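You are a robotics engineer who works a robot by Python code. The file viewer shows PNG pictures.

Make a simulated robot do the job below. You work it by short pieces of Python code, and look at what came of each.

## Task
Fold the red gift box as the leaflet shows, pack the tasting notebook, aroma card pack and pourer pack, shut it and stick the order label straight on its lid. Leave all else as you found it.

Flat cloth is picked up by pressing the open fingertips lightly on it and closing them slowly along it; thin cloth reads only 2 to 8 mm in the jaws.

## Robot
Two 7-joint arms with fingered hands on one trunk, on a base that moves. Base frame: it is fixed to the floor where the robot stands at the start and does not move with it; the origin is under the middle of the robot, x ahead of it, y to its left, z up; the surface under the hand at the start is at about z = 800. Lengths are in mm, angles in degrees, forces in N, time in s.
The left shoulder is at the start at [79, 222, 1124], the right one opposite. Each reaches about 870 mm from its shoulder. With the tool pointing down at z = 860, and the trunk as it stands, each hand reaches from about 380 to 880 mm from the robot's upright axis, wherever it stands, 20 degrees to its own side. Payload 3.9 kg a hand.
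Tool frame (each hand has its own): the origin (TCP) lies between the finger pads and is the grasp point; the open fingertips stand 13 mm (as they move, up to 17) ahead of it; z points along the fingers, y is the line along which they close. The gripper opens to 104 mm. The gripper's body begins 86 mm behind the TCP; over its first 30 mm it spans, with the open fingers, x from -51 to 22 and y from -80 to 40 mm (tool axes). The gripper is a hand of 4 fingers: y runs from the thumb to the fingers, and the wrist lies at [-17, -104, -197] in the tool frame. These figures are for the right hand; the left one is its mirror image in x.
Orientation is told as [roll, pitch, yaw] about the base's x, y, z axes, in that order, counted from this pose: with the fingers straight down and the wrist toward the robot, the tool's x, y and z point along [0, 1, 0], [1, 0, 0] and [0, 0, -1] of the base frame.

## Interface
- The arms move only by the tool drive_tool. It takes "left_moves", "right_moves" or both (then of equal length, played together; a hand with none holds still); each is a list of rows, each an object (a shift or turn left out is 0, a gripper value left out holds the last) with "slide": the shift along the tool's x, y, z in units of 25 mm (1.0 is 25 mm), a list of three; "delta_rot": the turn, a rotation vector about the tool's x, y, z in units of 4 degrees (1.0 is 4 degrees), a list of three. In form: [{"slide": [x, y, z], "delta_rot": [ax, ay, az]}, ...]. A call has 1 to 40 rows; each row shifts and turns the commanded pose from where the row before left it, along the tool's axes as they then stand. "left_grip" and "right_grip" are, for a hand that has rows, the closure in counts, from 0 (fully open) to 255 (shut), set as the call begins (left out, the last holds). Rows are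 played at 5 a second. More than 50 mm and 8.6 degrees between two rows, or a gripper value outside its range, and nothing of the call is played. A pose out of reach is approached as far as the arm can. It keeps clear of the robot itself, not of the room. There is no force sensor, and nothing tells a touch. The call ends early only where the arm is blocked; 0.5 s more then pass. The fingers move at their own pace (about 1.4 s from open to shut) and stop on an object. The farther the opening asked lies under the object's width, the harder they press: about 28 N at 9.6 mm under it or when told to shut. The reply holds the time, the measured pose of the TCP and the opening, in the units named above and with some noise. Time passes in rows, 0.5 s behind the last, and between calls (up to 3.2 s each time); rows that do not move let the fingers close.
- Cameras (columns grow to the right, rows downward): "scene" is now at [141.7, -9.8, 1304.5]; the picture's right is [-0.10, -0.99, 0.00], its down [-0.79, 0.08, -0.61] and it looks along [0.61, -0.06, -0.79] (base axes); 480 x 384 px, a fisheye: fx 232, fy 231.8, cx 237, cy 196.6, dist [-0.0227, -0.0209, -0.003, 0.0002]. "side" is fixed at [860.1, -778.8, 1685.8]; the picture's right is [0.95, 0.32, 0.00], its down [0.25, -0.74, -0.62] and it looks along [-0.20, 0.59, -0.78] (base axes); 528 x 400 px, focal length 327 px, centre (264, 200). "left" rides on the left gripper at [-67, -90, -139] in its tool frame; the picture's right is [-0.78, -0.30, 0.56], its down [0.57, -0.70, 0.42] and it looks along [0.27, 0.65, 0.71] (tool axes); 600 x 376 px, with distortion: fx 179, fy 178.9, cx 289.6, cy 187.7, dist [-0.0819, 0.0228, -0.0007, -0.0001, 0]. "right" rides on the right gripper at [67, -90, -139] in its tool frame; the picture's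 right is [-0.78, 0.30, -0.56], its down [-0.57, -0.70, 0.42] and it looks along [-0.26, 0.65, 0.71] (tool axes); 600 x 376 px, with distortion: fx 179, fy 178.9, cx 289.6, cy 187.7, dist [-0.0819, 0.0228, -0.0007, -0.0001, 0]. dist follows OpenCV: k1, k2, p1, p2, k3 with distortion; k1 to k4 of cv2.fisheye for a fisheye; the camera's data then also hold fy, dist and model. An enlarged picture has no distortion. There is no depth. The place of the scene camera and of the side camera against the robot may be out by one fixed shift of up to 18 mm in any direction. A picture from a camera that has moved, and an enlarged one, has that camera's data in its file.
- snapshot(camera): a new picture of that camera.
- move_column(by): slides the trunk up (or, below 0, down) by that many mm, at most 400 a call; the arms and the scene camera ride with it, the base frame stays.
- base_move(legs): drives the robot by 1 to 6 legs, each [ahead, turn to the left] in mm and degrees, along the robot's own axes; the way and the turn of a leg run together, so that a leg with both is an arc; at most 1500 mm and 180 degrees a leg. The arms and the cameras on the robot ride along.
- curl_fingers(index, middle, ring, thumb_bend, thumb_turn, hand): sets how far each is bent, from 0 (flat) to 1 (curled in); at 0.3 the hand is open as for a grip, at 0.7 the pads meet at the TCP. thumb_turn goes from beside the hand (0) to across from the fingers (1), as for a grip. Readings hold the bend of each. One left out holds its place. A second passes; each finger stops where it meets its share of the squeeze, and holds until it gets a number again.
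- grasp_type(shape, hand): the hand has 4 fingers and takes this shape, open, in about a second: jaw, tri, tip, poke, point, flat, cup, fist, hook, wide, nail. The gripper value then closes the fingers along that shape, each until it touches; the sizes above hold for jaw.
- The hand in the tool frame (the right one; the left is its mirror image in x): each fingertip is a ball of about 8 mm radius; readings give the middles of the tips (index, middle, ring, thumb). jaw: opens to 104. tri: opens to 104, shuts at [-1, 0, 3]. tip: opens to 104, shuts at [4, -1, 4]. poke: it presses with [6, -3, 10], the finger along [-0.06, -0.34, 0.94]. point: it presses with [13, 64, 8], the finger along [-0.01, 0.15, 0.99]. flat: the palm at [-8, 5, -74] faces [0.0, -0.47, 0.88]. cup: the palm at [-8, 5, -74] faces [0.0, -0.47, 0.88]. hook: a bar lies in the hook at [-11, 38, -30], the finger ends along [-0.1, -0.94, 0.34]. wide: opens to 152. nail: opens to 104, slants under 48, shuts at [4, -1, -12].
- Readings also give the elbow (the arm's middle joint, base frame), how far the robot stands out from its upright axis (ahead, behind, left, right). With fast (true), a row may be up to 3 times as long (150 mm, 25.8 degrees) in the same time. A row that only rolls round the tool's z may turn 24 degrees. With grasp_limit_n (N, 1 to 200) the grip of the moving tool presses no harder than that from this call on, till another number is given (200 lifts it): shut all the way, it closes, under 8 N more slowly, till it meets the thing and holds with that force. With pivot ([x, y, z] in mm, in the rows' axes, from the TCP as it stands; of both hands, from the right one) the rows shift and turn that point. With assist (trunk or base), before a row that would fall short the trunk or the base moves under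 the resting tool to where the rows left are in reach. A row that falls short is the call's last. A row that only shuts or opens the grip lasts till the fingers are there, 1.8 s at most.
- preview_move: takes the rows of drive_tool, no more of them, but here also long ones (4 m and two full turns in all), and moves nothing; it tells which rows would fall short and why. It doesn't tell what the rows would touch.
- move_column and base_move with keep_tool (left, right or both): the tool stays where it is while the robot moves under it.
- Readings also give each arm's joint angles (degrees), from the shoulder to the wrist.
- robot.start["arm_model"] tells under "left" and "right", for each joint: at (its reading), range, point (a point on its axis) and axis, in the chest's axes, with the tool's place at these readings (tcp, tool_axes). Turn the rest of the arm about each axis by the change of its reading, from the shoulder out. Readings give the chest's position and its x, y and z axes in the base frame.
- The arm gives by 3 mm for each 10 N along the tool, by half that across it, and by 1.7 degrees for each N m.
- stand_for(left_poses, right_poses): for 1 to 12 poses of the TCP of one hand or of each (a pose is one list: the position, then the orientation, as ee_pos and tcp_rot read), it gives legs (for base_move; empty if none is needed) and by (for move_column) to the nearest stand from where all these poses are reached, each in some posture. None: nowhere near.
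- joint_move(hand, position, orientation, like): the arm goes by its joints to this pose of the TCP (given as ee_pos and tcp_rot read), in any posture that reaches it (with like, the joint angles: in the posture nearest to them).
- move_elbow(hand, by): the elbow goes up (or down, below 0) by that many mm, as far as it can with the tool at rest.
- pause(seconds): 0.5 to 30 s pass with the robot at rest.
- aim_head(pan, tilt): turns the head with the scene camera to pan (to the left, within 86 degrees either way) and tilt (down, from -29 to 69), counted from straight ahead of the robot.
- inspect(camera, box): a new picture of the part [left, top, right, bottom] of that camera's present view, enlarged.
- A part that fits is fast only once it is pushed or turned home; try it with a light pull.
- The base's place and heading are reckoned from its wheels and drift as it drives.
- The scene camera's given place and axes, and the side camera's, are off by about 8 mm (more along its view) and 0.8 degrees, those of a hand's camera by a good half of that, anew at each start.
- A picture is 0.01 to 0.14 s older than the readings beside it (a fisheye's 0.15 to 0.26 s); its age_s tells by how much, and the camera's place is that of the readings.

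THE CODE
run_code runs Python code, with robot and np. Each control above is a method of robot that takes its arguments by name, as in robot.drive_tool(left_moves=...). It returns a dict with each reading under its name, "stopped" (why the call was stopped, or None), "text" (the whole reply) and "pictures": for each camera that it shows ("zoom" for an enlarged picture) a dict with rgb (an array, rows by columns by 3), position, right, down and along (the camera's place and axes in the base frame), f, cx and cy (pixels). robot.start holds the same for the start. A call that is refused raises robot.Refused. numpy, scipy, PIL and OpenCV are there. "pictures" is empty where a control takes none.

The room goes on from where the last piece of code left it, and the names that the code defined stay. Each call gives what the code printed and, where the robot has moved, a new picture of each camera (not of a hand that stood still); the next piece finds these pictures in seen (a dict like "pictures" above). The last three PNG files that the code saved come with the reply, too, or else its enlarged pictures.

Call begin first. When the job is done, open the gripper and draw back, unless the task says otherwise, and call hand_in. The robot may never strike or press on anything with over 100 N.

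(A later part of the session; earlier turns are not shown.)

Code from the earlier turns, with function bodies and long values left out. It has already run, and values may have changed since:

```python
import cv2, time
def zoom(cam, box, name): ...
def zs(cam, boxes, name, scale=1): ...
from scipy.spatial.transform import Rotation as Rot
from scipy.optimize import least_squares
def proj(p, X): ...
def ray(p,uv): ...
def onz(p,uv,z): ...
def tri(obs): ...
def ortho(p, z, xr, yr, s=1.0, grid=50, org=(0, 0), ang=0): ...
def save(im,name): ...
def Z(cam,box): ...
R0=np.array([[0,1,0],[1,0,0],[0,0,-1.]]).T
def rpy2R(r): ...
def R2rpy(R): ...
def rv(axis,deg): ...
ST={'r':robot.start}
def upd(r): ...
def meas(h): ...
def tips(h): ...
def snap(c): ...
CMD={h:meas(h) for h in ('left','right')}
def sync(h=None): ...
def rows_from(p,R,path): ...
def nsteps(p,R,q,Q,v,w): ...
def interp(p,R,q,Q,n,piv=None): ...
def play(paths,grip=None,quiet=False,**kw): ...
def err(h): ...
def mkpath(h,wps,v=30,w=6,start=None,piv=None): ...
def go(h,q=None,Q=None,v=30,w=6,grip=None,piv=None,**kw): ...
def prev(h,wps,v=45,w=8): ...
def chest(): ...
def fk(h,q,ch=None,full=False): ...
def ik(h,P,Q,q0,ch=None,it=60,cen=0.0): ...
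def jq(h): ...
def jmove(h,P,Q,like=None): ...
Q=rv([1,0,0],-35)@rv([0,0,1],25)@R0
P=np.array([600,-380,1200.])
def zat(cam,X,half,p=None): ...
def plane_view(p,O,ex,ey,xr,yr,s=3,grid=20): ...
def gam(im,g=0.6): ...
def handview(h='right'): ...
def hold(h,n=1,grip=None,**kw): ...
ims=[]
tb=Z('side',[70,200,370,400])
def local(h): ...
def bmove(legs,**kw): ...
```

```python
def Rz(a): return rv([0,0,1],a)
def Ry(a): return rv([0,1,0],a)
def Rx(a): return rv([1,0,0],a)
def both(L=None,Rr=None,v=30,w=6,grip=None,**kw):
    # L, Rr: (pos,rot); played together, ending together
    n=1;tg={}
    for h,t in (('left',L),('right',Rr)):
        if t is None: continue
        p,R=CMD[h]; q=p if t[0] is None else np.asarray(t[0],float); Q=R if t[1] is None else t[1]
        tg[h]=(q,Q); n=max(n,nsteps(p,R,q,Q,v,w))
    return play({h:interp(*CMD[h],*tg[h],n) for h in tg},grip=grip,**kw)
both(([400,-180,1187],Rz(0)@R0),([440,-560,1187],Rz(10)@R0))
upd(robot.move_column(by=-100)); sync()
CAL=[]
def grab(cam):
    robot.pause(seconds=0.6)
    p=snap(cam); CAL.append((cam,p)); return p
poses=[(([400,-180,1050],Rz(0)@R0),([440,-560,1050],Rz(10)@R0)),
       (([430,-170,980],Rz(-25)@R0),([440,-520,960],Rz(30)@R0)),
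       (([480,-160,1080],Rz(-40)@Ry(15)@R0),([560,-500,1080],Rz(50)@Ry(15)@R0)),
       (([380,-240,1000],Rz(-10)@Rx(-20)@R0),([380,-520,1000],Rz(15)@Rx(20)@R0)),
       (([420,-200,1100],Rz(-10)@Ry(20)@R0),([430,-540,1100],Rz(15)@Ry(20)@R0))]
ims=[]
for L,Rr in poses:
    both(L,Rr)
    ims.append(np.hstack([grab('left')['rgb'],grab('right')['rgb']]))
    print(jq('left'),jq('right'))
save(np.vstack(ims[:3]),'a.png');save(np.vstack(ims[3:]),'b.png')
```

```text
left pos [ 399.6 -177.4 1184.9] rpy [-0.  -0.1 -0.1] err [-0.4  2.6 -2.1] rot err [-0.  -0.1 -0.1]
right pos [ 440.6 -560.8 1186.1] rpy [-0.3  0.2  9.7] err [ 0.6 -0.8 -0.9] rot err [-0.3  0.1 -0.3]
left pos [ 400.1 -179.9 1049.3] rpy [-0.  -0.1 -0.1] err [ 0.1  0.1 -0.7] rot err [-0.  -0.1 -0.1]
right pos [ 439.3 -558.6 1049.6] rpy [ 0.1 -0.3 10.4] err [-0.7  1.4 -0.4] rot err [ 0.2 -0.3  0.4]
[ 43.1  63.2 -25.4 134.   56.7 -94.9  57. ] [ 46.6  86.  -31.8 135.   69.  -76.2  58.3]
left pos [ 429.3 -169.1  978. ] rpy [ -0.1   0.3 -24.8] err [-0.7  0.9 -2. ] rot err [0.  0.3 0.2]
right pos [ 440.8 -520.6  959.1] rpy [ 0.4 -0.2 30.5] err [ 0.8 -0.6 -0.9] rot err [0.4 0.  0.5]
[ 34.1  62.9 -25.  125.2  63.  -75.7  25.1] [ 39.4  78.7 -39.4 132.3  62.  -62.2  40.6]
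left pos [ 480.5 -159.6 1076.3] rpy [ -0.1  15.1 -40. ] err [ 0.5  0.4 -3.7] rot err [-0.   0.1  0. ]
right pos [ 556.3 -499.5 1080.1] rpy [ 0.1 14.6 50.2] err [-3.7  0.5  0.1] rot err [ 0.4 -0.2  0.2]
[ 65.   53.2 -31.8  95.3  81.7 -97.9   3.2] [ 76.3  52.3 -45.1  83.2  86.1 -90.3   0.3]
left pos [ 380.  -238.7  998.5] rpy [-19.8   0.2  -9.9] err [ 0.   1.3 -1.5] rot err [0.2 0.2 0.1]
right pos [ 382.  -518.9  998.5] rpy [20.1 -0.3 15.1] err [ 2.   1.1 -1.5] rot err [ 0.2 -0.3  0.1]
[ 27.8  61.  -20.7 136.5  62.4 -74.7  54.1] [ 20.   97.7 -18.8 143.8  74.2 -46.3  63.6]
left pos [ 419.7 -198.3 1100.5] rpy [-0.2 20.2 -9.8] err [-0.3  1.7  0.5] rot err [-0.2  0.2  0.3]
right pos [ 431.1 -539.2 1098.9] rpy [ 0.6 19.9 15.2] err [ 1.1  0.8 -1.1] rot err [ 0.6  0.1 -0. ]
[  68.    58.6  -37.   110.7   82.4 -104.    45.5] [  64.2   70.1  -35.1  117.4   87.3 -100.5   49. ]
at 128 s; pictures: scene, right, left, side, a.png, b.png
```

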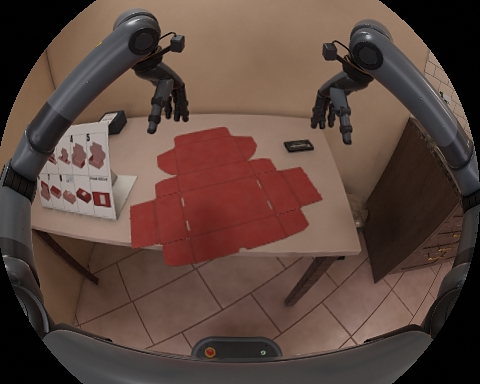

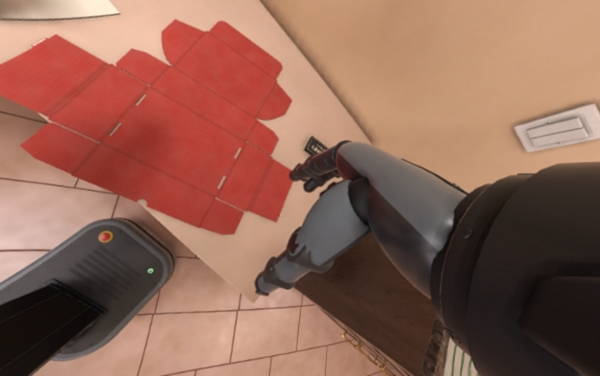

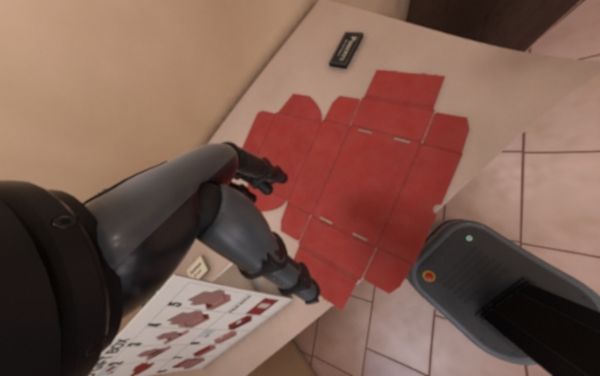

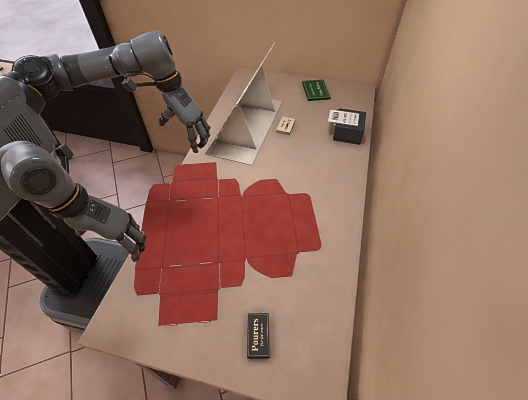

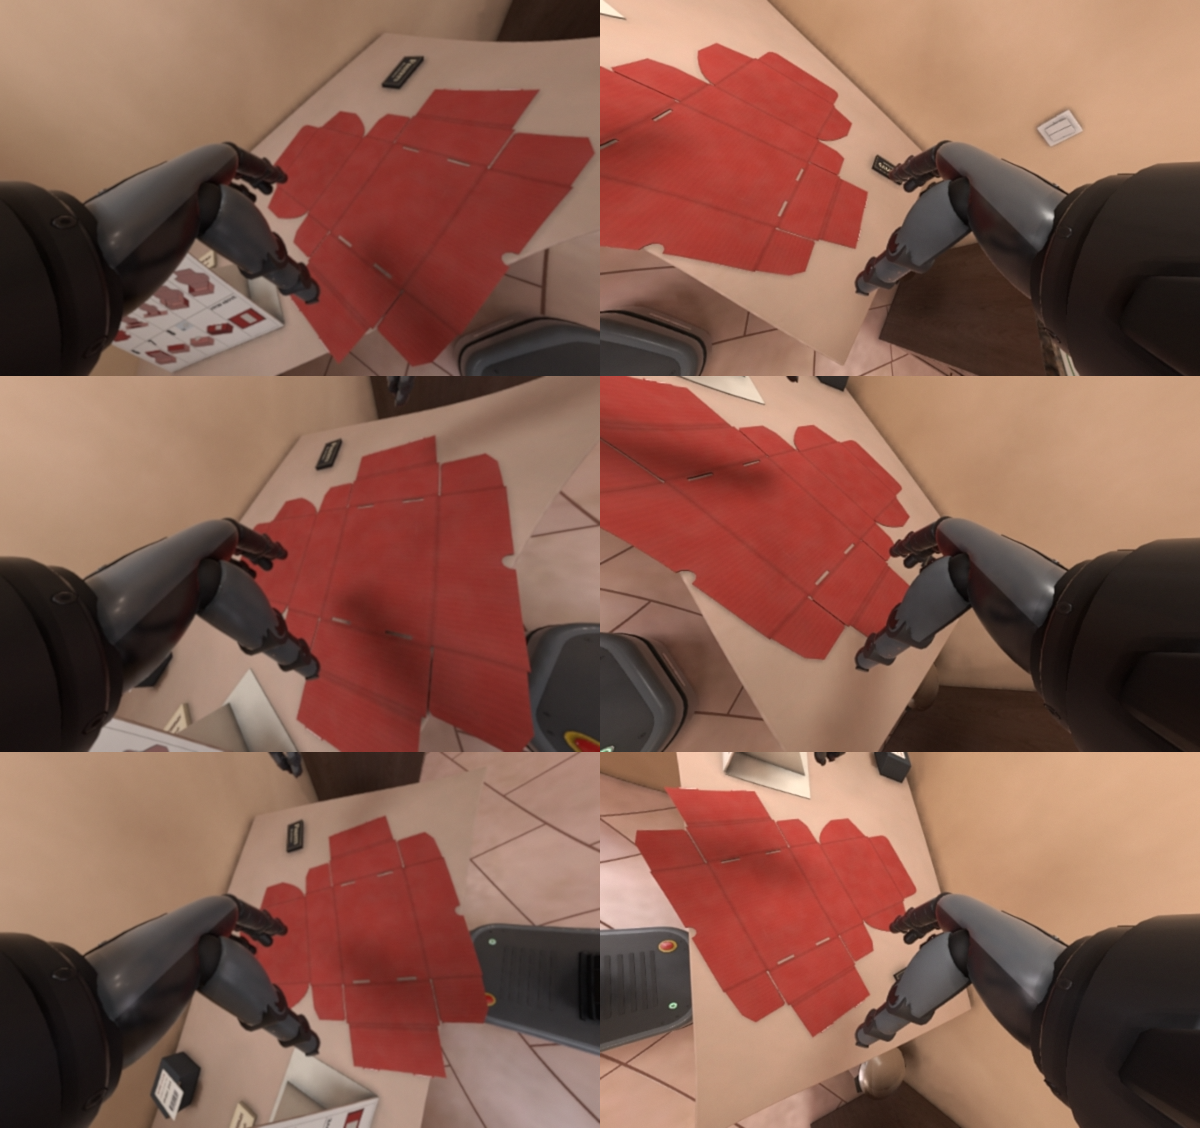

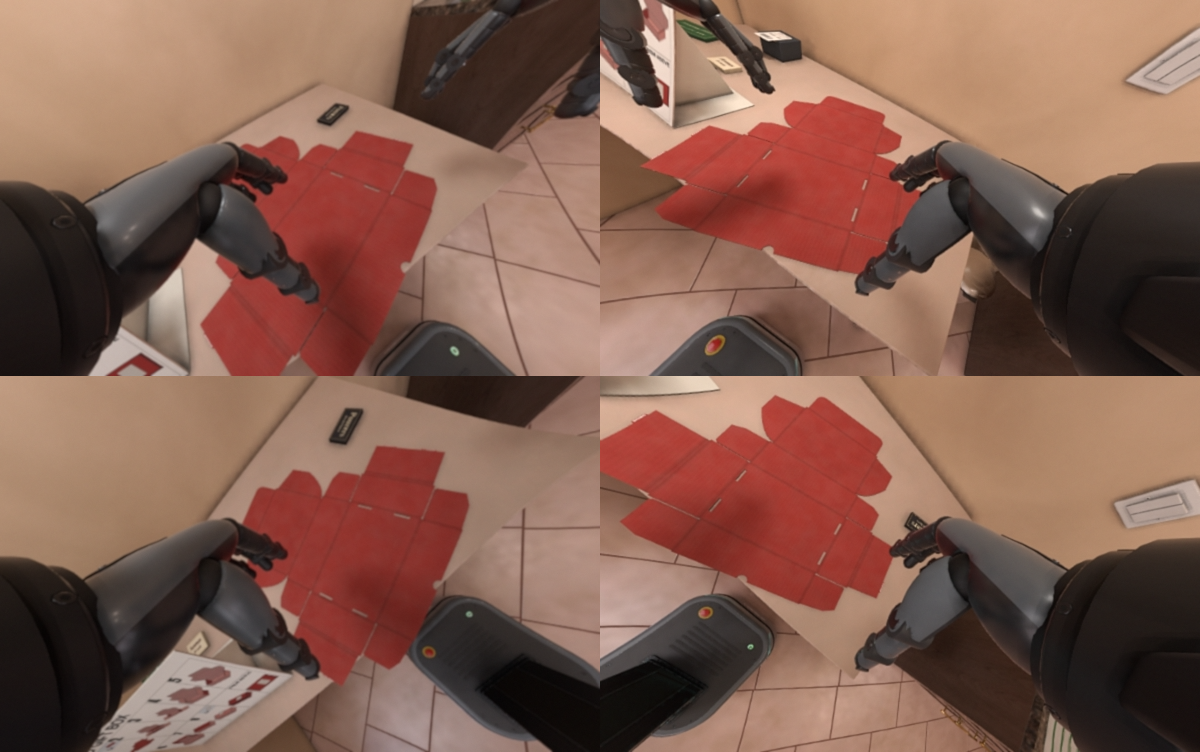

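```python
for pan,tilt in [(25,40),(-25,60),(0,35),(0,52)]:
    upd(robot.aim_head(pan=pan,tilt=tilt)); p=grab('scene')
    uv=proj(p,np.array([520,-290,802.])); CAL.append(('scene',Z('scene',[int(uv[0]-105),int(uv[1]-95),int(uv[0]+105),int(uv[1]+115)])))
CAL.append(('side',Z('side',[120,150,330,335])))
from scipy.ndimage import map_coordinates, gaussian_filter
# straight outline pieces of the blank (u,v), left half, outward normal to the left of travel is found by polygon test
half=[(-163.5,0),(-163.5,128),(-161.5,128),(-158,182),(-146,208),(-86,208),(-85,213),(-81,213),(-77.5,298),(77.5,298),(81,213),(85,213),(86,208),(146,208),(158,182),(161.5,128),(166,121),(180,153),(205,174),(238,192.5),(297,192.5),(322,121),(329,121),(329,116),(385,115.5),(403,97),(403,0)]
segs=[((-163.5,20),(-163.5,122)),((-161.3,132),(-158.3,178)),((-143,208),(-93,208)),((-80.6,222),(-77.7,294)),((-74,298),(-64,298)),((-20,298),(20,298)),((64,298),(74,298)),((77.7,294),(80.6,222)),((93,208),(143,208)),((158.3,178),(160.5,145)),((242,192.5),(293,192.5)),((299,187),(319,130)),((336,116),(380,115.5)),((403,92),(403,0))]
SP=[];SN=[];SI=[]
for k,(a,b) in enumerate(segs):
    a=np.array(a,float);b=np.array(b,float);L=np.linalg.norm(b-a);t=(b-a)/L;n=np.array([-t[1],t[0]])
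    for s in np.linspace(0,1,max(2,int(L/8))):
        for m in (1,-1):
            SP.append((a+(b-a)*s)*[1,m]);SN.append(n*[1,m]);SI.append(k)
SP=np.array(SP);SN=np.array(SN);SI=np.array(SI)
def redness(rgb):
    f=rgb.astype(float); return (f[...,0]-f[...,1])/(f[...,0]+f[...,1]+25)
def corr(p,x):
    M=np.stack([p['right'],p['down'],p['along']],1); U,_,Vt=np.linalg.svd(M); M=U@Vt
    q=dict(p); q['position']=p['position']+M@x[:3]; M2=M@Rot.from_rotvec(np.radians(x[3:6])).as_matrix()
    q['right'],q['down'],q['along']=M2.T; return q
def b2w(B,uv,z):
    c,s=np.cos(np.radians(B[2])),np.sin(np.radians(B[2])); uv=np.asarray(uv,float)
    return np.stack([B[0]+c*uv[...,0]-s*uv[...,1],B[1]+s*uv[...,0]+c*uv[...,1],np.zeros_like(uv[...,0])+z],-1)
cams=['left','right','scene','side']
def unpack(x): return x[:3],x[3],{c:x[4+6*i:10+6*i] for i,c in enumerate(cams)},x[28:]
def find_edges(p,B,z,pts,nrm,rng):
    rd=redness(p['rgb']); ts=np.linspace(-rng,rng,61)
    uv=proj(p,b2w(B,pts[:,None,:]+ts[None,:,None]*nrm[:,None,:],z))
    H,W=rd.shape; ok=(uv[...,0]>2).all(1)&(uv[...,0]<W-3).all(1)&(uv[...,1]>2).all(1)&(uv[...,1]<H-3).all(1)
    g=p['rgb'][...,1].astype(float)
    v=map_coordinates(rd,[uv[...,1],uv[...,0]],order=1); gg=map_coordinates(g,[uv[...,1],uv[...,0]],order=1)
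    vi=v[:,:4].mean(1);vo=v[:,-4:].mean(1); gi=gg[:,:4].mean(1);go_=gg[:,-4:].mean(1)
    ok&=(vi>0.3)&(vo<0.2)&(go_>gi+30)
    out=[];idx=[]
    for i in np.where(ok)[0]:
        th=(gi[i]+go_[i])/2; j=np.argmax(gg[i]>th)
        if j==0: continue
        f=(th-gg[i,j-1])/(gg[i,j]-gg[i,j-1]); out.append(uv[i,j-1]*(1-f)+uv[i,j]*f); idx.append(i)
    return np.array(idx,int),np.array(out).reshape(-1,2)
x=np.r_[456,-302,23.5,802,np.zeros(24),np.zeros(len(segs))]
def w2b(B,P):
    c,s=np.cos(np.radians(B[2])),np.sin(np.radians(B[2])); d=np.asarray(P)[...,:2]-np.asarray(B[:2])
    return np.stack([c*d[...,0]+s*d[...,1],-s*d[...,0]+c*d[...,1]],-1)
for rng in (22,14,9,6,6):
    B,z,C,off=unpack(x); E=[]
    for cam,p in CAL:
        idx,uv=find_edges(corr(p,C[cam]),B,z,SP+SN*off[SI][:,None],SN,rng)
        if len(idx)>5:
            d=ray(p,uv); M=np.stack([p['right'],p['down'],p['along']],1); E.append((cam,p,idx,d@M))
    def res(x,sep=False):
        B,z,C,off=unpack(x); R=[]
        for cam,p,idx,dc in E:
            q=corr(p,C[cam]); d=dc@np.stack([q['right'],q['down'],q['along']],1).T
            X=q['position']+d*((z-q['position'][2])/d[:,2])[:,None]
            R.append(((w2b(B,X)-SP[idx])*SN[idx]).sum(1)-off[SI[idx]])
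        if sep: return R
        pr=[C[c]/np.array([4,4,4,.5,.5,.5])/(1 if c in('left','right') else 2.5 if c=='scene' else 5) for c in cams]
        return np.r_[np.concatenate(R)/3,np.concatenate(pr),off/3]
    x=least_squares(res,x,loss='soft_l1',f_scale=0.7).x
    print(rng,[ (len(r),round(float(np.median(np.abs(r))),2)) for r in res(x,True)])
B,z,C,off=unpack(x); 
with np.printoptions(precision=2): print(B,z,C,off)
```

```text
22 [(127, 0.94), (123, 1.09), (98, 0.85), (122, 0.84), (116, 0.46), (155, 1.39), (97, 0.56), (118, 0.36), (117, 0.46), (154, 0.28), (156, 0.51), (155, 1.31), (150, 1.37), (148, 0.38), (155, 1.63), (156, 0.69), (153, 0.84), (151, 1.49), (166, 0.31)]
14 [(127, 0.98), (128, 1.04), (97, 0.69), (123, 0.86), (119, 0.46), (160, 1.31), (102, 0.5), (119, 0.36), (122, 0.42), (158, 0.25), (161, 0.52), (161, 1.28), (154, 1.34), (153, 0.45), (155, 1.54), (158, 0.69), (156, 0.81), (157, 1.5), (164, 0.3)]
9 [(134, 0.86), (129, 0.99), (99, 0.75), (121, 0.92), (116, 0.4), (161, 1.23), (100, 0.49), (119, 0.31), (123, 0.34), (160, 0.21), (161, 0.5), (163, 1.26), (156, 1.19), (159, 0.37), (155, 1.43), (161, 0.61), (158, 0.8), (161, 1.49), (162, 0.29)]
6 [(133, 0.49), (128, 0.87), (93, 0.71), (93, 0.76), (114, 0.29), (162, 0.95), (96, 0.42), (118, 0.22), (120, 0.25), (159, 0.21), (157, 0.46), (163, 1.17), (151, 0.95), (158, 0.3), (156, 1.13), (162, 0.54), (153, 0.72), (160, 1.4), (163, 0.26)]
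6 [(133, 0.49), (127, 0.89), (93, 0.7), (85, 0.65), (114, 0.29), (162, 0.92), (96, 0.43), (119, 0.24), (120, 0.25), (159, 0.2), (156, 0.46), (163, 1.15), (152, 0.95), (158, 0.3), (153, 1.09), (161, 0.55), (154, 0.69), (159, 1.38), (163, 0.27)]
[ 451.19 -308.77   23.59] 805.2339912834763 {'left': array([ 1.65, -3.75,  6.25, -0.33,  0.27, -0.6 ]), 'right': array([ 3.11,  0.51,  1.48, -0.27,  0.07, -0.6 ]), 'scene': array([ 1.28,  1.08, -3.25, -0.27, -0.15, -0.46]), 'side': array([-3.99, -7.31,  6.24, -0.59, -0.21,  0.46])} [-0.94 -1.09 -2.51 -0.96 -3.7  -3.83 -3.91  0.68 -3.35  0.18 -3.73 -3.47 -2.78 -3.54]
at 145 s; pictures: scene, side, 152_zoom.png, 156_zoom.png, 157_zoom.png
```

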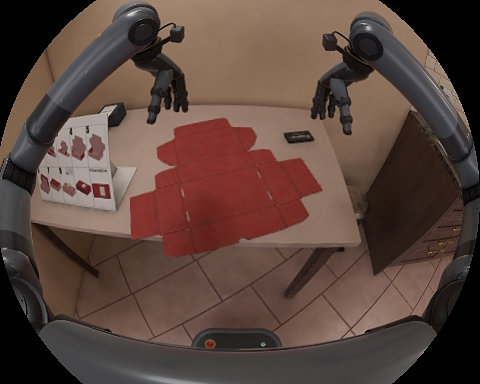

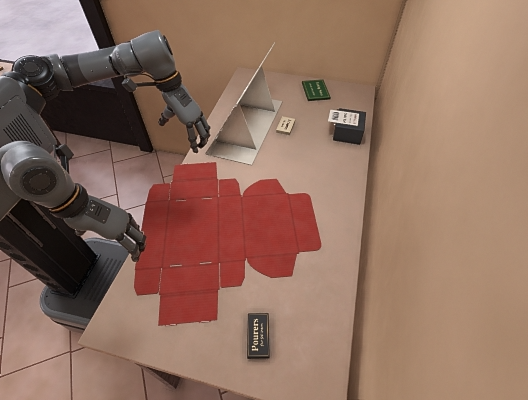

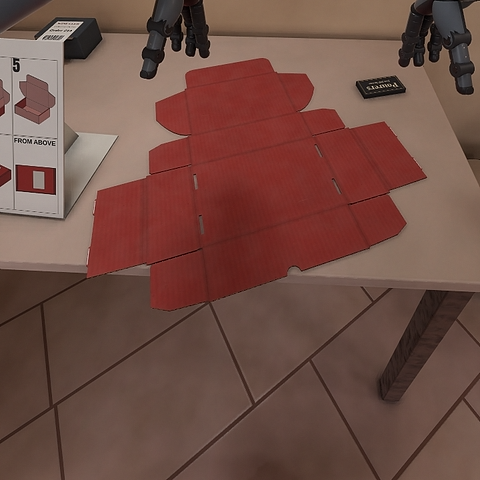

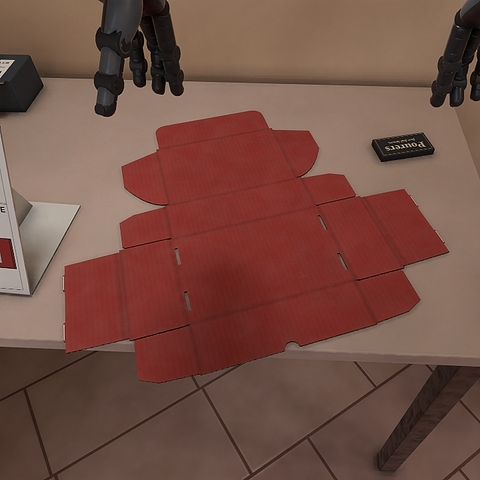

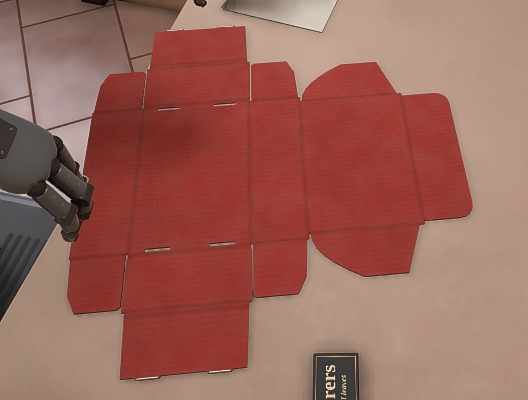

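```python
CC={c:v.copy() for c,v in C.items()}
def settle(s=0.6): return upd(robot.pause(seconds=s))
both(([400,-150,1050],Rz(-5)@R0),([451,-309,900],Rz(23.6)@R0))
go('right',[451,-309,826],v=15); settle(); err('right'); print(tips('right'))
for zz in (822,820,818,816,814,812):
    go('right',[451,-309,zz],quiet=True); settle()
    p,R=meas('right'); print(zz,p,R2rpy(R),tips('right')[:,2],ST['r']['right_bend'])
    if p[2]-zz>2.0: break
```

```text
left pos [ 399.4 -147.2 1049.6] rpy [ 0.1  0.2 -5.1] err [-0.6  2.8 -0.4] rot err [ 0.1  0.2 -0.1]
right pos [ 451.2 -307.4  898.6] rpy [ 0.1 -0.2 24. ] err [ 0.2  1.6 -1.4] rot err [ 0.2 -0.1  0.4]
right pos [ 449.  -307.5  825.6] rpy [ 0.1 -0.1 24. ] err [-2.   1.5 -0.4] rot err [ 0.1 -0.1  0.4]
right pos [ 448.9 -307.3  825.8] rpy [ 0.1 -0.2 24. ] err [-2.1  1.7 -0.2] rot err [ 0.2 -0.1  0.4]
[[ 498.2 -272.7  823.3]
 [ 507.7 -292.7  822.1]
 [ 518.7 -315.   825.7]
 [ 392.9 -331.7  824.9]]
822 [ 450.  -308.9  822. ] [ 0.1 -0.2 24. ] [819.5 818.3 821.9 821.1] [0.3, 0.3, 0.3, 0.35, 0.97]
820 [ 450.4 -306.2  819.9] [ 0.1 -0.2 24. ] [817.4 816.2 819.8 819. ] [0.3, 0.3, 0.3, 0.35, 0.97]
818 [ 450.3 -308.2  818.4] [ 0.1 -0.2 24. ] [815.9 814.7 818.3 817.5] [0.3, 0.3, 0.3, 0.35, 0.97]
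816 [ 450.4 -307.3  814.8] [ 0.1 -0.2 24. ] [812.3 811.1 814.7 813.9] [0.3, 0.3, 0.3, 0.35, 0.97]
814 [ 450.4 -307.3  814.3] [ 0.2 -0.4 23.9] [812.1 810.8 814.4 813.2] [0.3, 0.3, 0.3, 0.35, 0.97]
812 [ 450.3 -308.7  814.3] [ 0.2 -0.7 23.8] [812.4 811.1 814.7 812.9] [0.3, 0.3, 0.3, 0.35, 0.97]
at 164 s; pictures: scene, right, left, side
```

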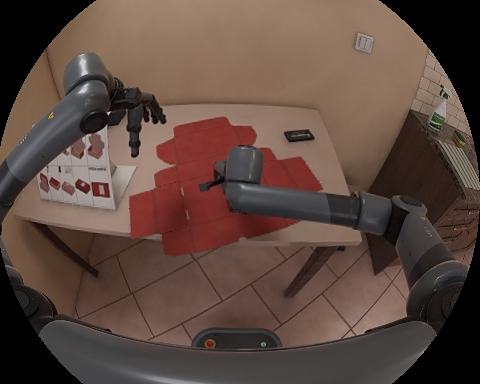

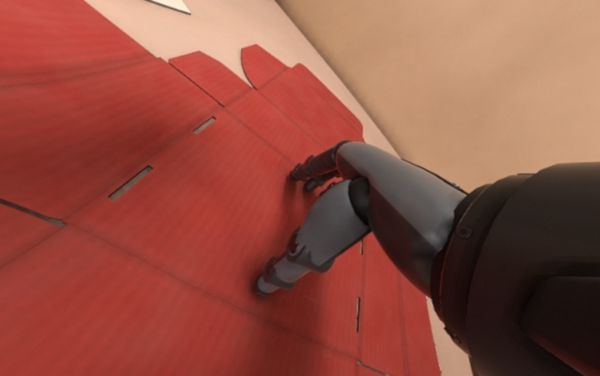

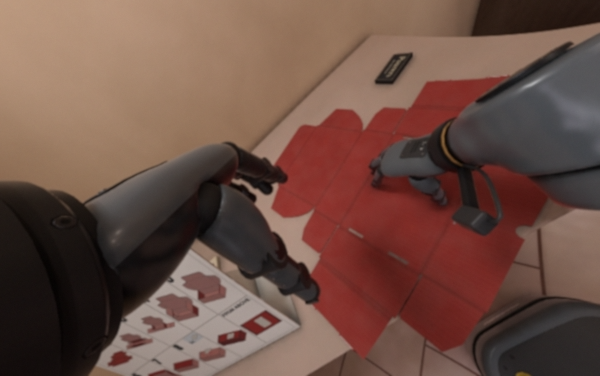

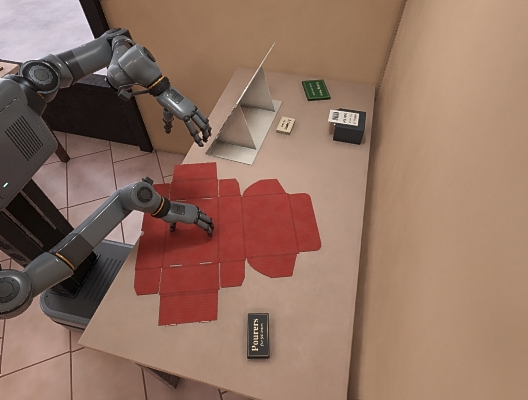

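```python
go('right',[451,-309,830],quiet=True)
x0=x.copy()
def res2(y):
    xx=y.copy(); xx[3]=801.5; return np.r_[res(xx),y[3]-801.5]
x=least_squares(res2,x0,loss='soft_l1',f_scale=0.7).x
B,z,C,off=unpack(x); CC={c:v.copy() for c,v in C.items()}
with np.printoptions(precision=2): print(B,z,C,off)
print([round(float(np.median(np.abs(r))),2) for r in res(x,True)])
def S(cam): 
    p=corr(snap(cam),CC[cam]); p['cam']=cam; return p
def ZZ(cam,box):
    p=corr(Z(cam,[int(round(b)) for b in box]),CC[cam]); p['cam']=cam; return p
p=ZZ('side',[60,130,380,400])
save(ortho(p,800,(200,900),(-760,100),1.5),'a.png')
save(ortho(corr(CAL[-2][1],CC['scene']),800,(200,900),(-760,100),1.5),'b.png')
```

```text
[ 451.86 -308.92   23.53] 801.499999998212 {'left': array([ 2.63, -2.03,  8.19, -0.23,  0.25, -0.59]), 'right': array([ 1.87,  2.34,  3.11, -0.27,  0.17, -0.52]), 'scene': array([ 1.17,  3.33, -2.34, -0.24, -0.1 , -0.41]), 'side': array([-3.27, -5.47,  4.69, -0.62, -0.17,  0.51])} [-0.32 -0.41 -1.8  -0.55 -2.65 -2.79 -2.86  0.96 -2.57  0.79 -3.02 -2.17 -2.33 -1.94]
[0.93, 0.75, 0.41, 0.35, 0.29, 0.81, 0.69, 0.46, 0.68, 0.49, 0.42, 1.25, 1.06, 0.37, 1.27, 0.58, 0.62, 1.5, 0.26]
at 169 s; pictures: scene, right, side, a.png, b.png
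```

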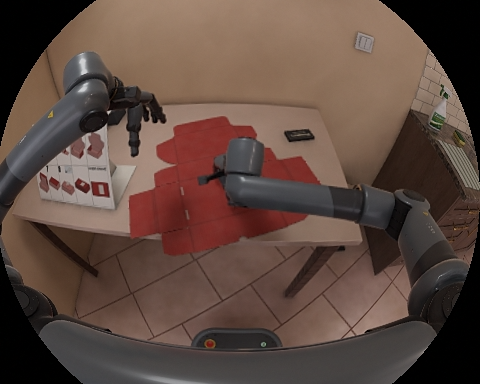

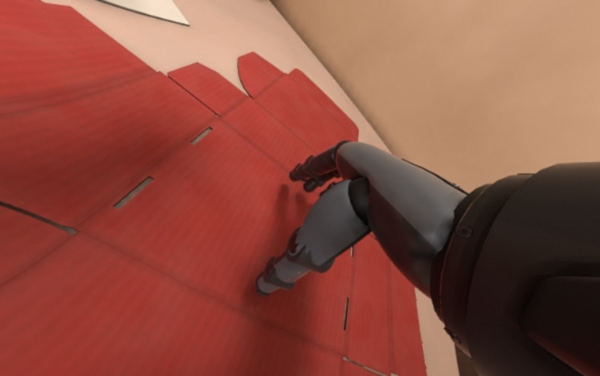

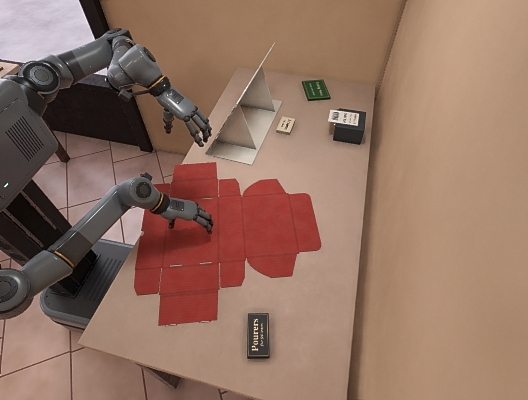

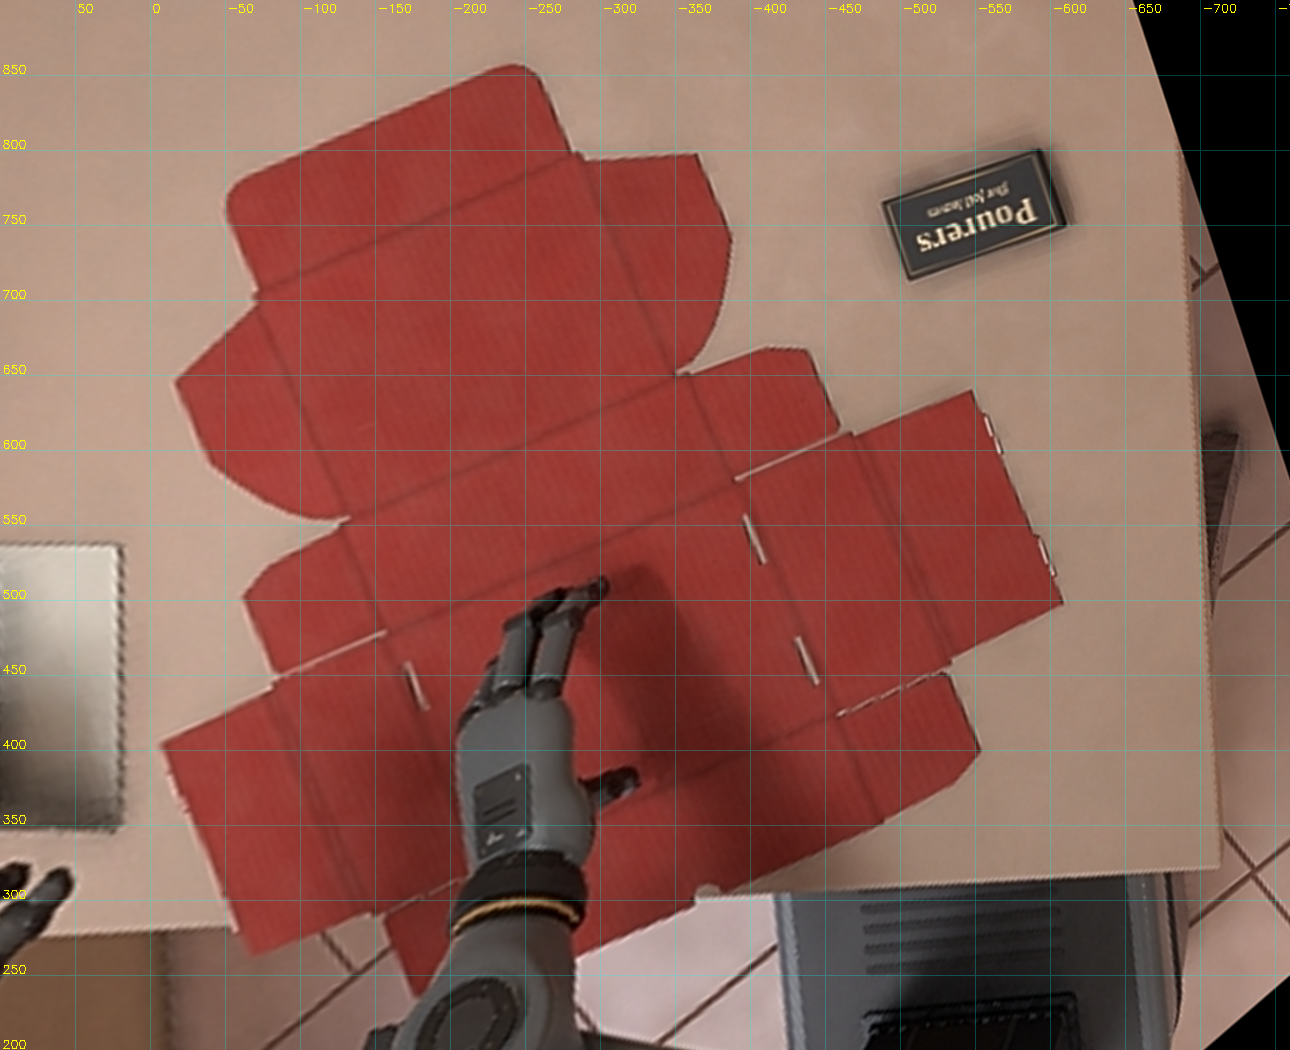

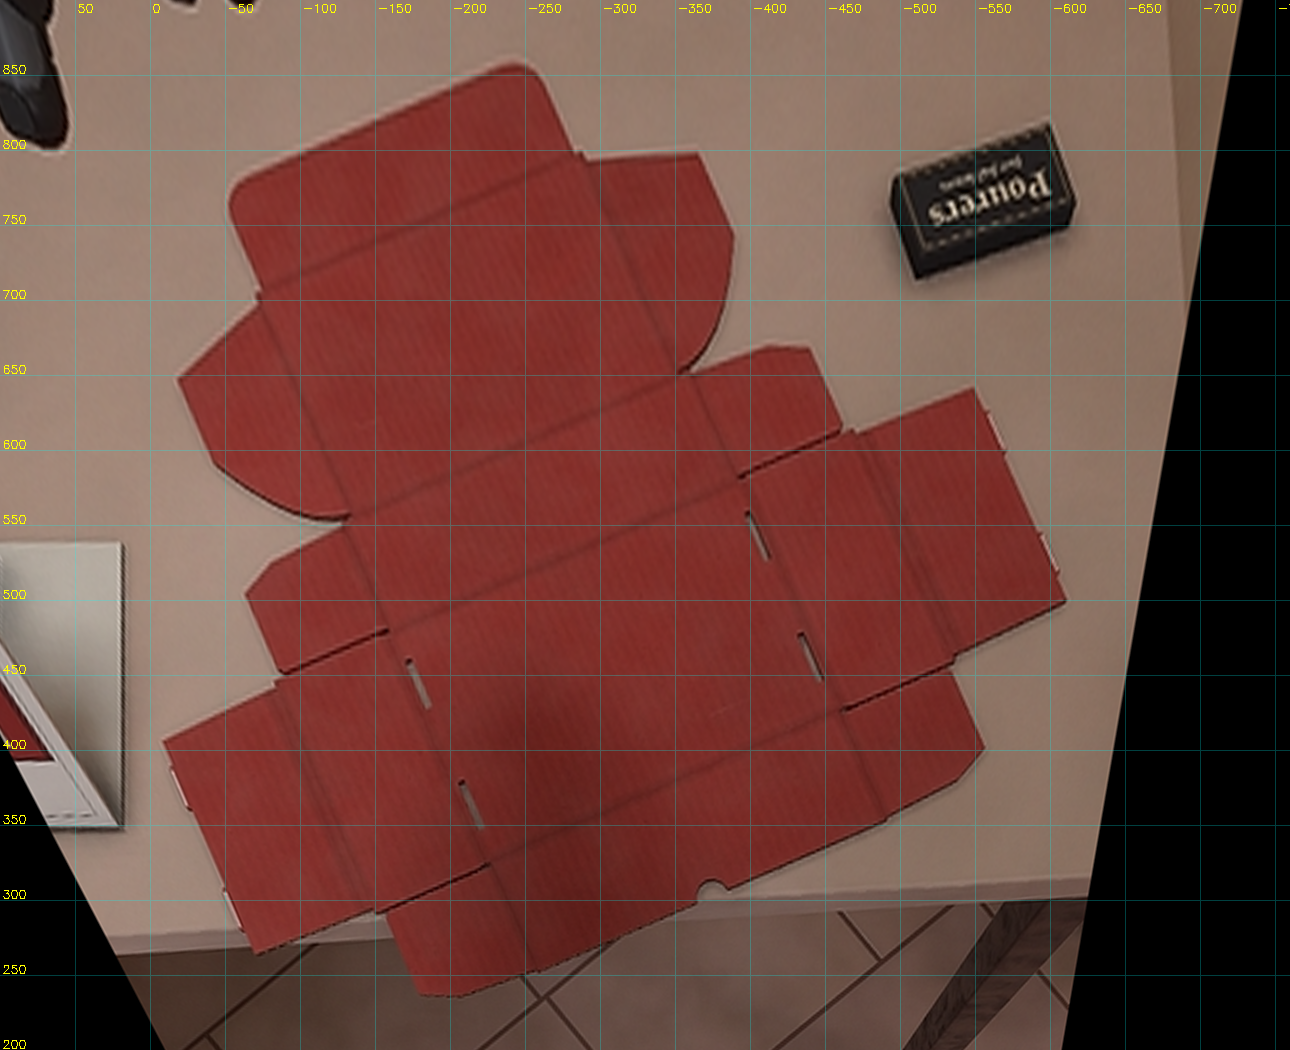

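```python
Qh=Rz(23.5)@Ry(-1)@Rx(2)@R0
go('right',[452,-309,822],Rz(23.5)@Ry(-1)@R0,quiet=True)
go('right',[452,-309,811],v=4); settle(); print(tips('right'))
play({'right':mkpath('right',[([384,-320,811],Rz(3.5)@Ry(-1)@R0),([384,-355,811],None)],v=6,w=1.5)})
settle(); err('right'); print(tips('right'),jq('right'))
go('right',[400,-420,950],Rz(30)@R0,v=20)
def fitB(B0,pics,use=None,rngs=(20,10,6),z=801.5):
    B=np.array(B0,float); pts=SP+SN*off[SI][:,None]
    m=np.ones(len(pts),bool) if use is None else use(pts)
    for rng in rngs:
        X=[];I=[]
        for p in pics:
            idx,uv=find_edges(p,B,z,pts[m],SN[m],rng)
            if len(idx): X.append(onz(p,uv,z)); I.append(idx)
        X=np.vstack(X);I=np.concatenate(I)
        f=lambda B:((w2b(B,X)-pts[m][I])*SN[m][I]).sum(1)
        B=least_squares(f,B,loss='soft_l1').x
    print('B',np.round(B,2).tolist(),len(I),np.median(np.abs(f(B)))); return B
B=fitB([384,-355,3.5],[ZZ('side',[110,150,330,345]),S('scene'),S('left')])
```

```text
right pos [ 453.4 -306.8  812.8] rpy [-0.2 -1.5 23.8] err [1.4 2.2 1.8] rot err [ 0.  -0.5  0.3]
[[ 502.8 -272.2  811.6]
 [ 512.3 -292.3  810.5]
 [ 523.1 -314.6  814.4]
 [ 398.6 -330.8  810.4]]
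right pos [ 382.9 -351.4  814.2] rpy [ 0.6 -1.4  3.5] err [-1.1  3.6  3.2] rot err [ 0.6 -0.4  0. ]
right pos [ 383.  -351.2  814.4] rpy [ 0.4 -1.7  3.5] err [-1.   3.8  3.4] rot err [ 0.4 -0.7  0. ]
[[ 441.3 -336.   813.5]
 [ 443.2 -358.1  812.2]
 [ 445.6 -382.8  815.8]
 [ 327.6 -354.6  811.7]] [ 45.   38.2 -73.9 119.4  13.9 -88.2  89.7]
right pos [ 399.4 -421.9  950. ] rpy [ 0.1 -0.5 30.2] err [-0.6 -1.9  0. ] rot err [ 0.3 -0.4  0.2]
B [393.86, -355.47, 7.73] 50 1.1212032877730707
at 182 s; pictures: scene, right, side, 184_zoom.png
```

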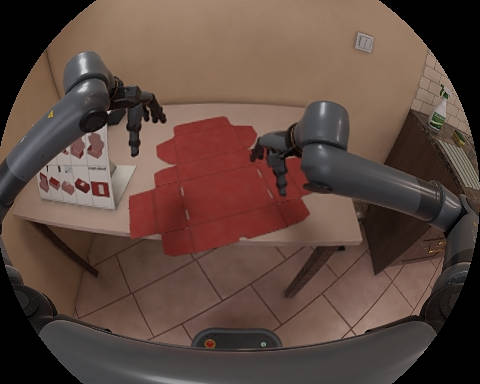

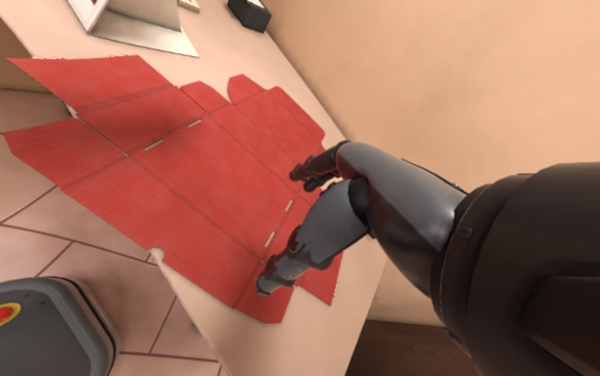

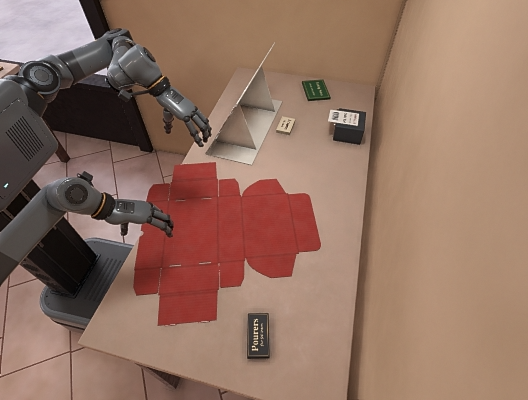

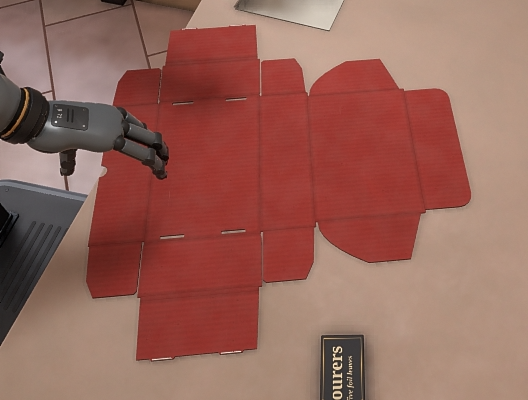

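```python
B=fitB([452,-309,23.5],[ZZ('side',[110,150,330,345]),S('scene'),S('left')])
def curl(h,i=None,m=None,r=None,t=None,tt=None,n=2):
    a={k:v for k,v in dict(index=i,middle=m,ring=r,thumb_bend=t,thumb_turn=tt).items() if v is not None}
    for k in range(n): rr=upd(robot.curl_fingers(hand=h,**a))
    print(h,rr[h+'_bend'],rr[h+'_fingertips']); return rr
def shape(h,s,wait=1.0):
    upd(robot.grasp_type(shape=s,hand=h)); 
    rr=settle(wait); print(h,s,rr[h+'_bend'],rr[h+'_fingertips']); return rr
curl('right',0,0,0,0,1,n=3)
p=ZZ('side',[100,170,220,260]); save(gam(p['rgb']),'a.png')
```

```text
B [450.41, -309.35, 23.48] 423 0.38938721497300816
right [0.0, 0.0, 0.0, 0.01, 0.95] [[17.1, 96.6, -25.8], [-10.8, 106.3, -18.7], [-38.7, 96.8, -23.9], [2.0, -77.3, -6.2]]
at 186 s; pictures: scene, right, side, a.png
```

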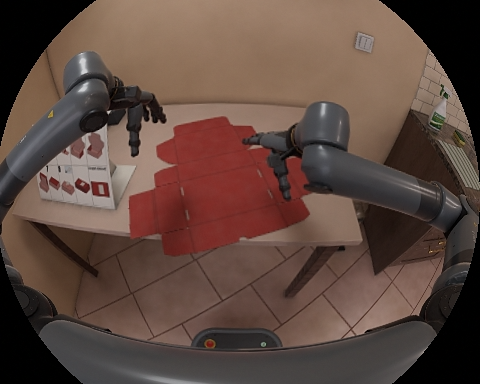

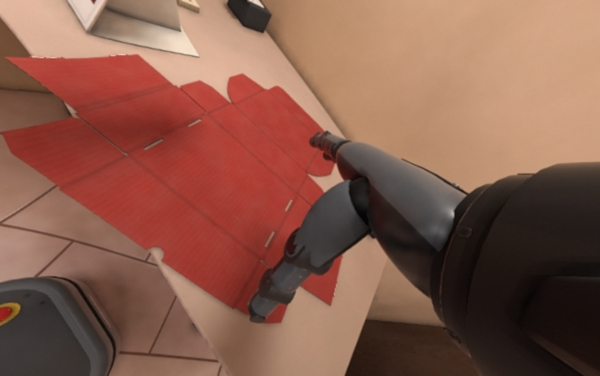

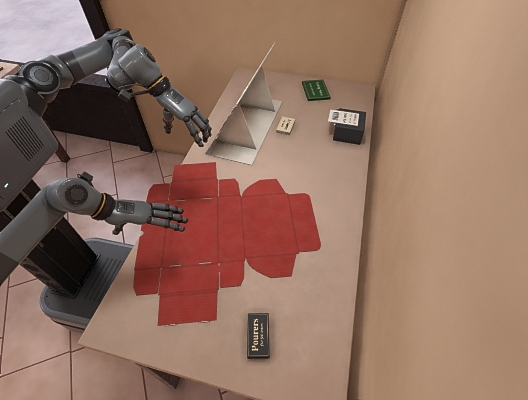

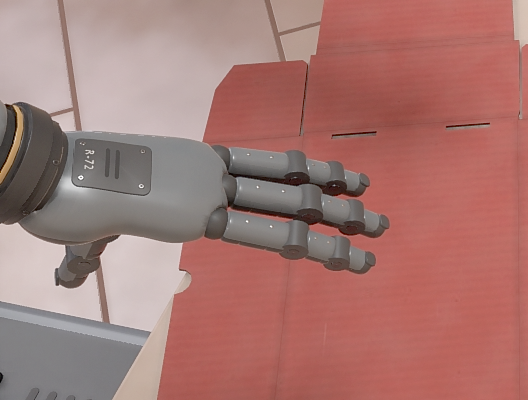

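```python
def at(X,Q,tp): return np.asarray(X,float)-Q@np.asarray(tp,float)
def ft(h,i): return np.array(ST['r'][h+'_fingertips'][i],float)
def BP(u,v,w=0,Bx=None): return b2w(B if Bx is None else Bx,np.array([u,v],float),801.5+w)
th=ft('right',3); Q=Rz(23.5)@Ry(5)@R0
go('right',at(BP(-20,0,30),Q,th),Q)
go('right',at(BP(-20,0,4),Q,th),Q,v=6); settle(); err('right'); print(tips('right'),ST['r']['right_bend'])
Bt=np.array([430,-312,17.]); Q=Rz(17)@Ry(5)@R0
go('right',at(BP(-20,0,4,Bt),Q,th),Q,v=4,w=1); settle(); err('right'); print(tips('right'),ST['r']['right_bend'])
B1=fitB(Bt,[ZZ('side',[110,150,330,345]),S('scene'),S('left')],rngs=(30,20,10,6))
```

```text
right pos [ 502.9 -286.2  817.4] rpy [ 0.3  4.9 23.7] err [-0.1  2.5 -1.2] rot err [0.3 0.  0.2]
right pos [ 502.9 -283.9  796.3] rpy [ 0.3  4.3 23.7] err [-0.1  4.8  3.7] rot err [ 0.6 -0.5  0.2]
right pos [ 503.3 -284.2  796.1] rpy [ 0.3  4.6 23.9] err [0.3 4.5 3.5] rot err [ 0.4 -0.2  0.4]
[[ 586.1 -229.1  813.7]
 [ 608.3 -249.8  810.1]
 [ 609.  -279.8  812. ]
 [ 432.  -312.4  810.2]] [0.0, 0.0, 0.0, 0.13, 0.95]
right pos [ 485.3 -293.5  797.5] rpy [ 0.2  4.  17.5] err [0.7 3.9 4.9] rot err [ 0.5 -0.9  0.5]
right pos [ 485.  -293.8  796.4] rpy [ 0.4  4.4 17.3] err [0.4 3.6 3.8] rot err [ 0.6 -0.5  0.3]
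[[ 573.5 -248.6  814.4]
 [ 591.6 -272.2  809.5]
 [ 590.4 -301.3  812. ]
 [ 410.2 -314.8  810.4]] [0.0, 0.0, 0.0, 0.11, 0.95]
B [440.21, -311.43, 22.23] 399 0.3866688237176277
at 192 s; pictures: scene, right, side, 201_zoom.png
```

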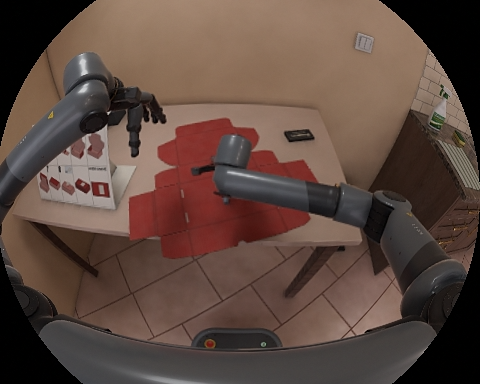

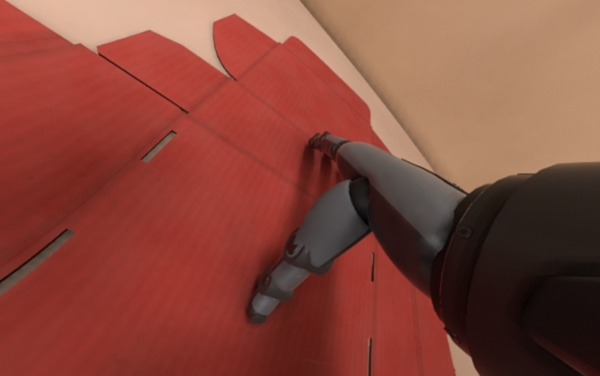

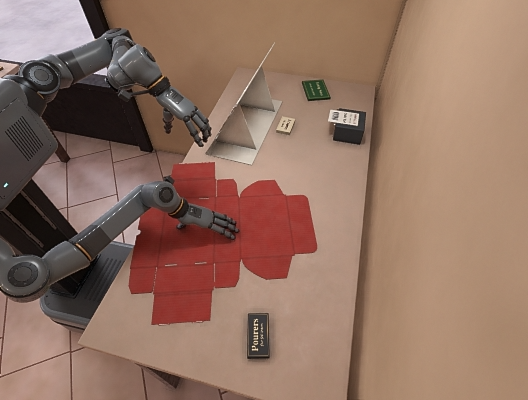

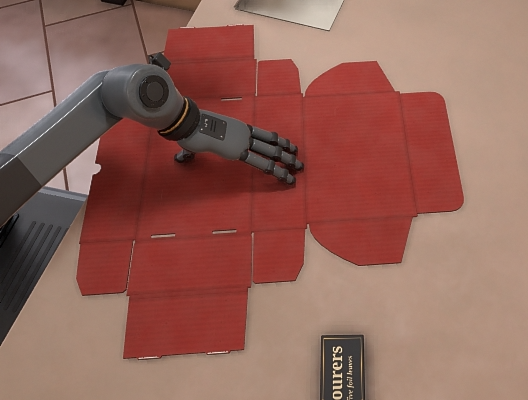

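```python
B=B1
go('right',CMD['right'][0]+[0,0,50],quiet=True)
shape('right','flat'); shape('left','flat')
mL=ft('left',1); mR=ft('right',1)
def hp(Bx,u,v,w,yaw,tp,pitch=0,roll=0):
    Q=Rz(Bx[2]+yaw)@Ry(pitch)@Rx(roll)@R0
    return at(BP(u,v,w,Bx),Q,tp),Q
L=hp(B,70,90,60,-25,mL); Rr=hp(B,70,-110,60,10,mR)
for h,t in (('left',L),('right',Rr)): 
    q=ik(h,*t,jq(h)); print(q, fk(h,q[0],full=True)[2][[3,5]])
both(None,Rr); both((L[0]+[0,0,80],L[1]),None); both(L,None)
```

```text
right flat [0.0, 0.0, 0.0, 0.7, 0.01] [[17.0, 96.3, -25.3], [-11.2, 105.6, -18.7], [-39.9, 97.8, -22.8], [41.1, 56.9, -46.7]]
left flat [0.0, 0.0, 0.0, 0.7, 0.02] [[-16.5, 95.7, -23.7], [11.5, 106.3, -18.4], [39.4, 96.5, -24.1], [-40.4, 55.9, -46.1]]
(array([ 27.9,  66.2, -54.4, 134.9,  24. , -70.2,  68.2]), np.float64(3.683410925340326e-05), np.float64(5.575938730226647e-06)) [[  41.6   86.6 1041.9]
 [ 260.7 -186.1 1039.7]]
(array([ 45.1,  59.8, -63.1, 120.3,  38.2, -57.5,  50.4]), np.float64(0.00021309404645055376), np.float64(3.236162542009583e-05)) [[ 194.3 -805.3 1058.9]
 [ 372.  -503.4 1039.4]]
right pos [ 451.  -432.3  840.9] rpy [ 0.1 -0.2 32.5] err [-0.3  1.3 -1.9] rot err [ 0.2 -0.1  0.3]
left pos [ 365.6 -208.3  921.6] rpy [ 0.3  0.3 -2.8] err [ 1.4 -0.3 -1.5] rot err [ 0.3  0.3 -0. ]
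left pos [ 362.6 -207.1  843.4] rpy [ 0.1  0.4 -3. ] err [-1.6  0.9  0.3] rot err [ 0.1  0.4 -0.2]
at 201 s; pictures: scene, right, left, side
```

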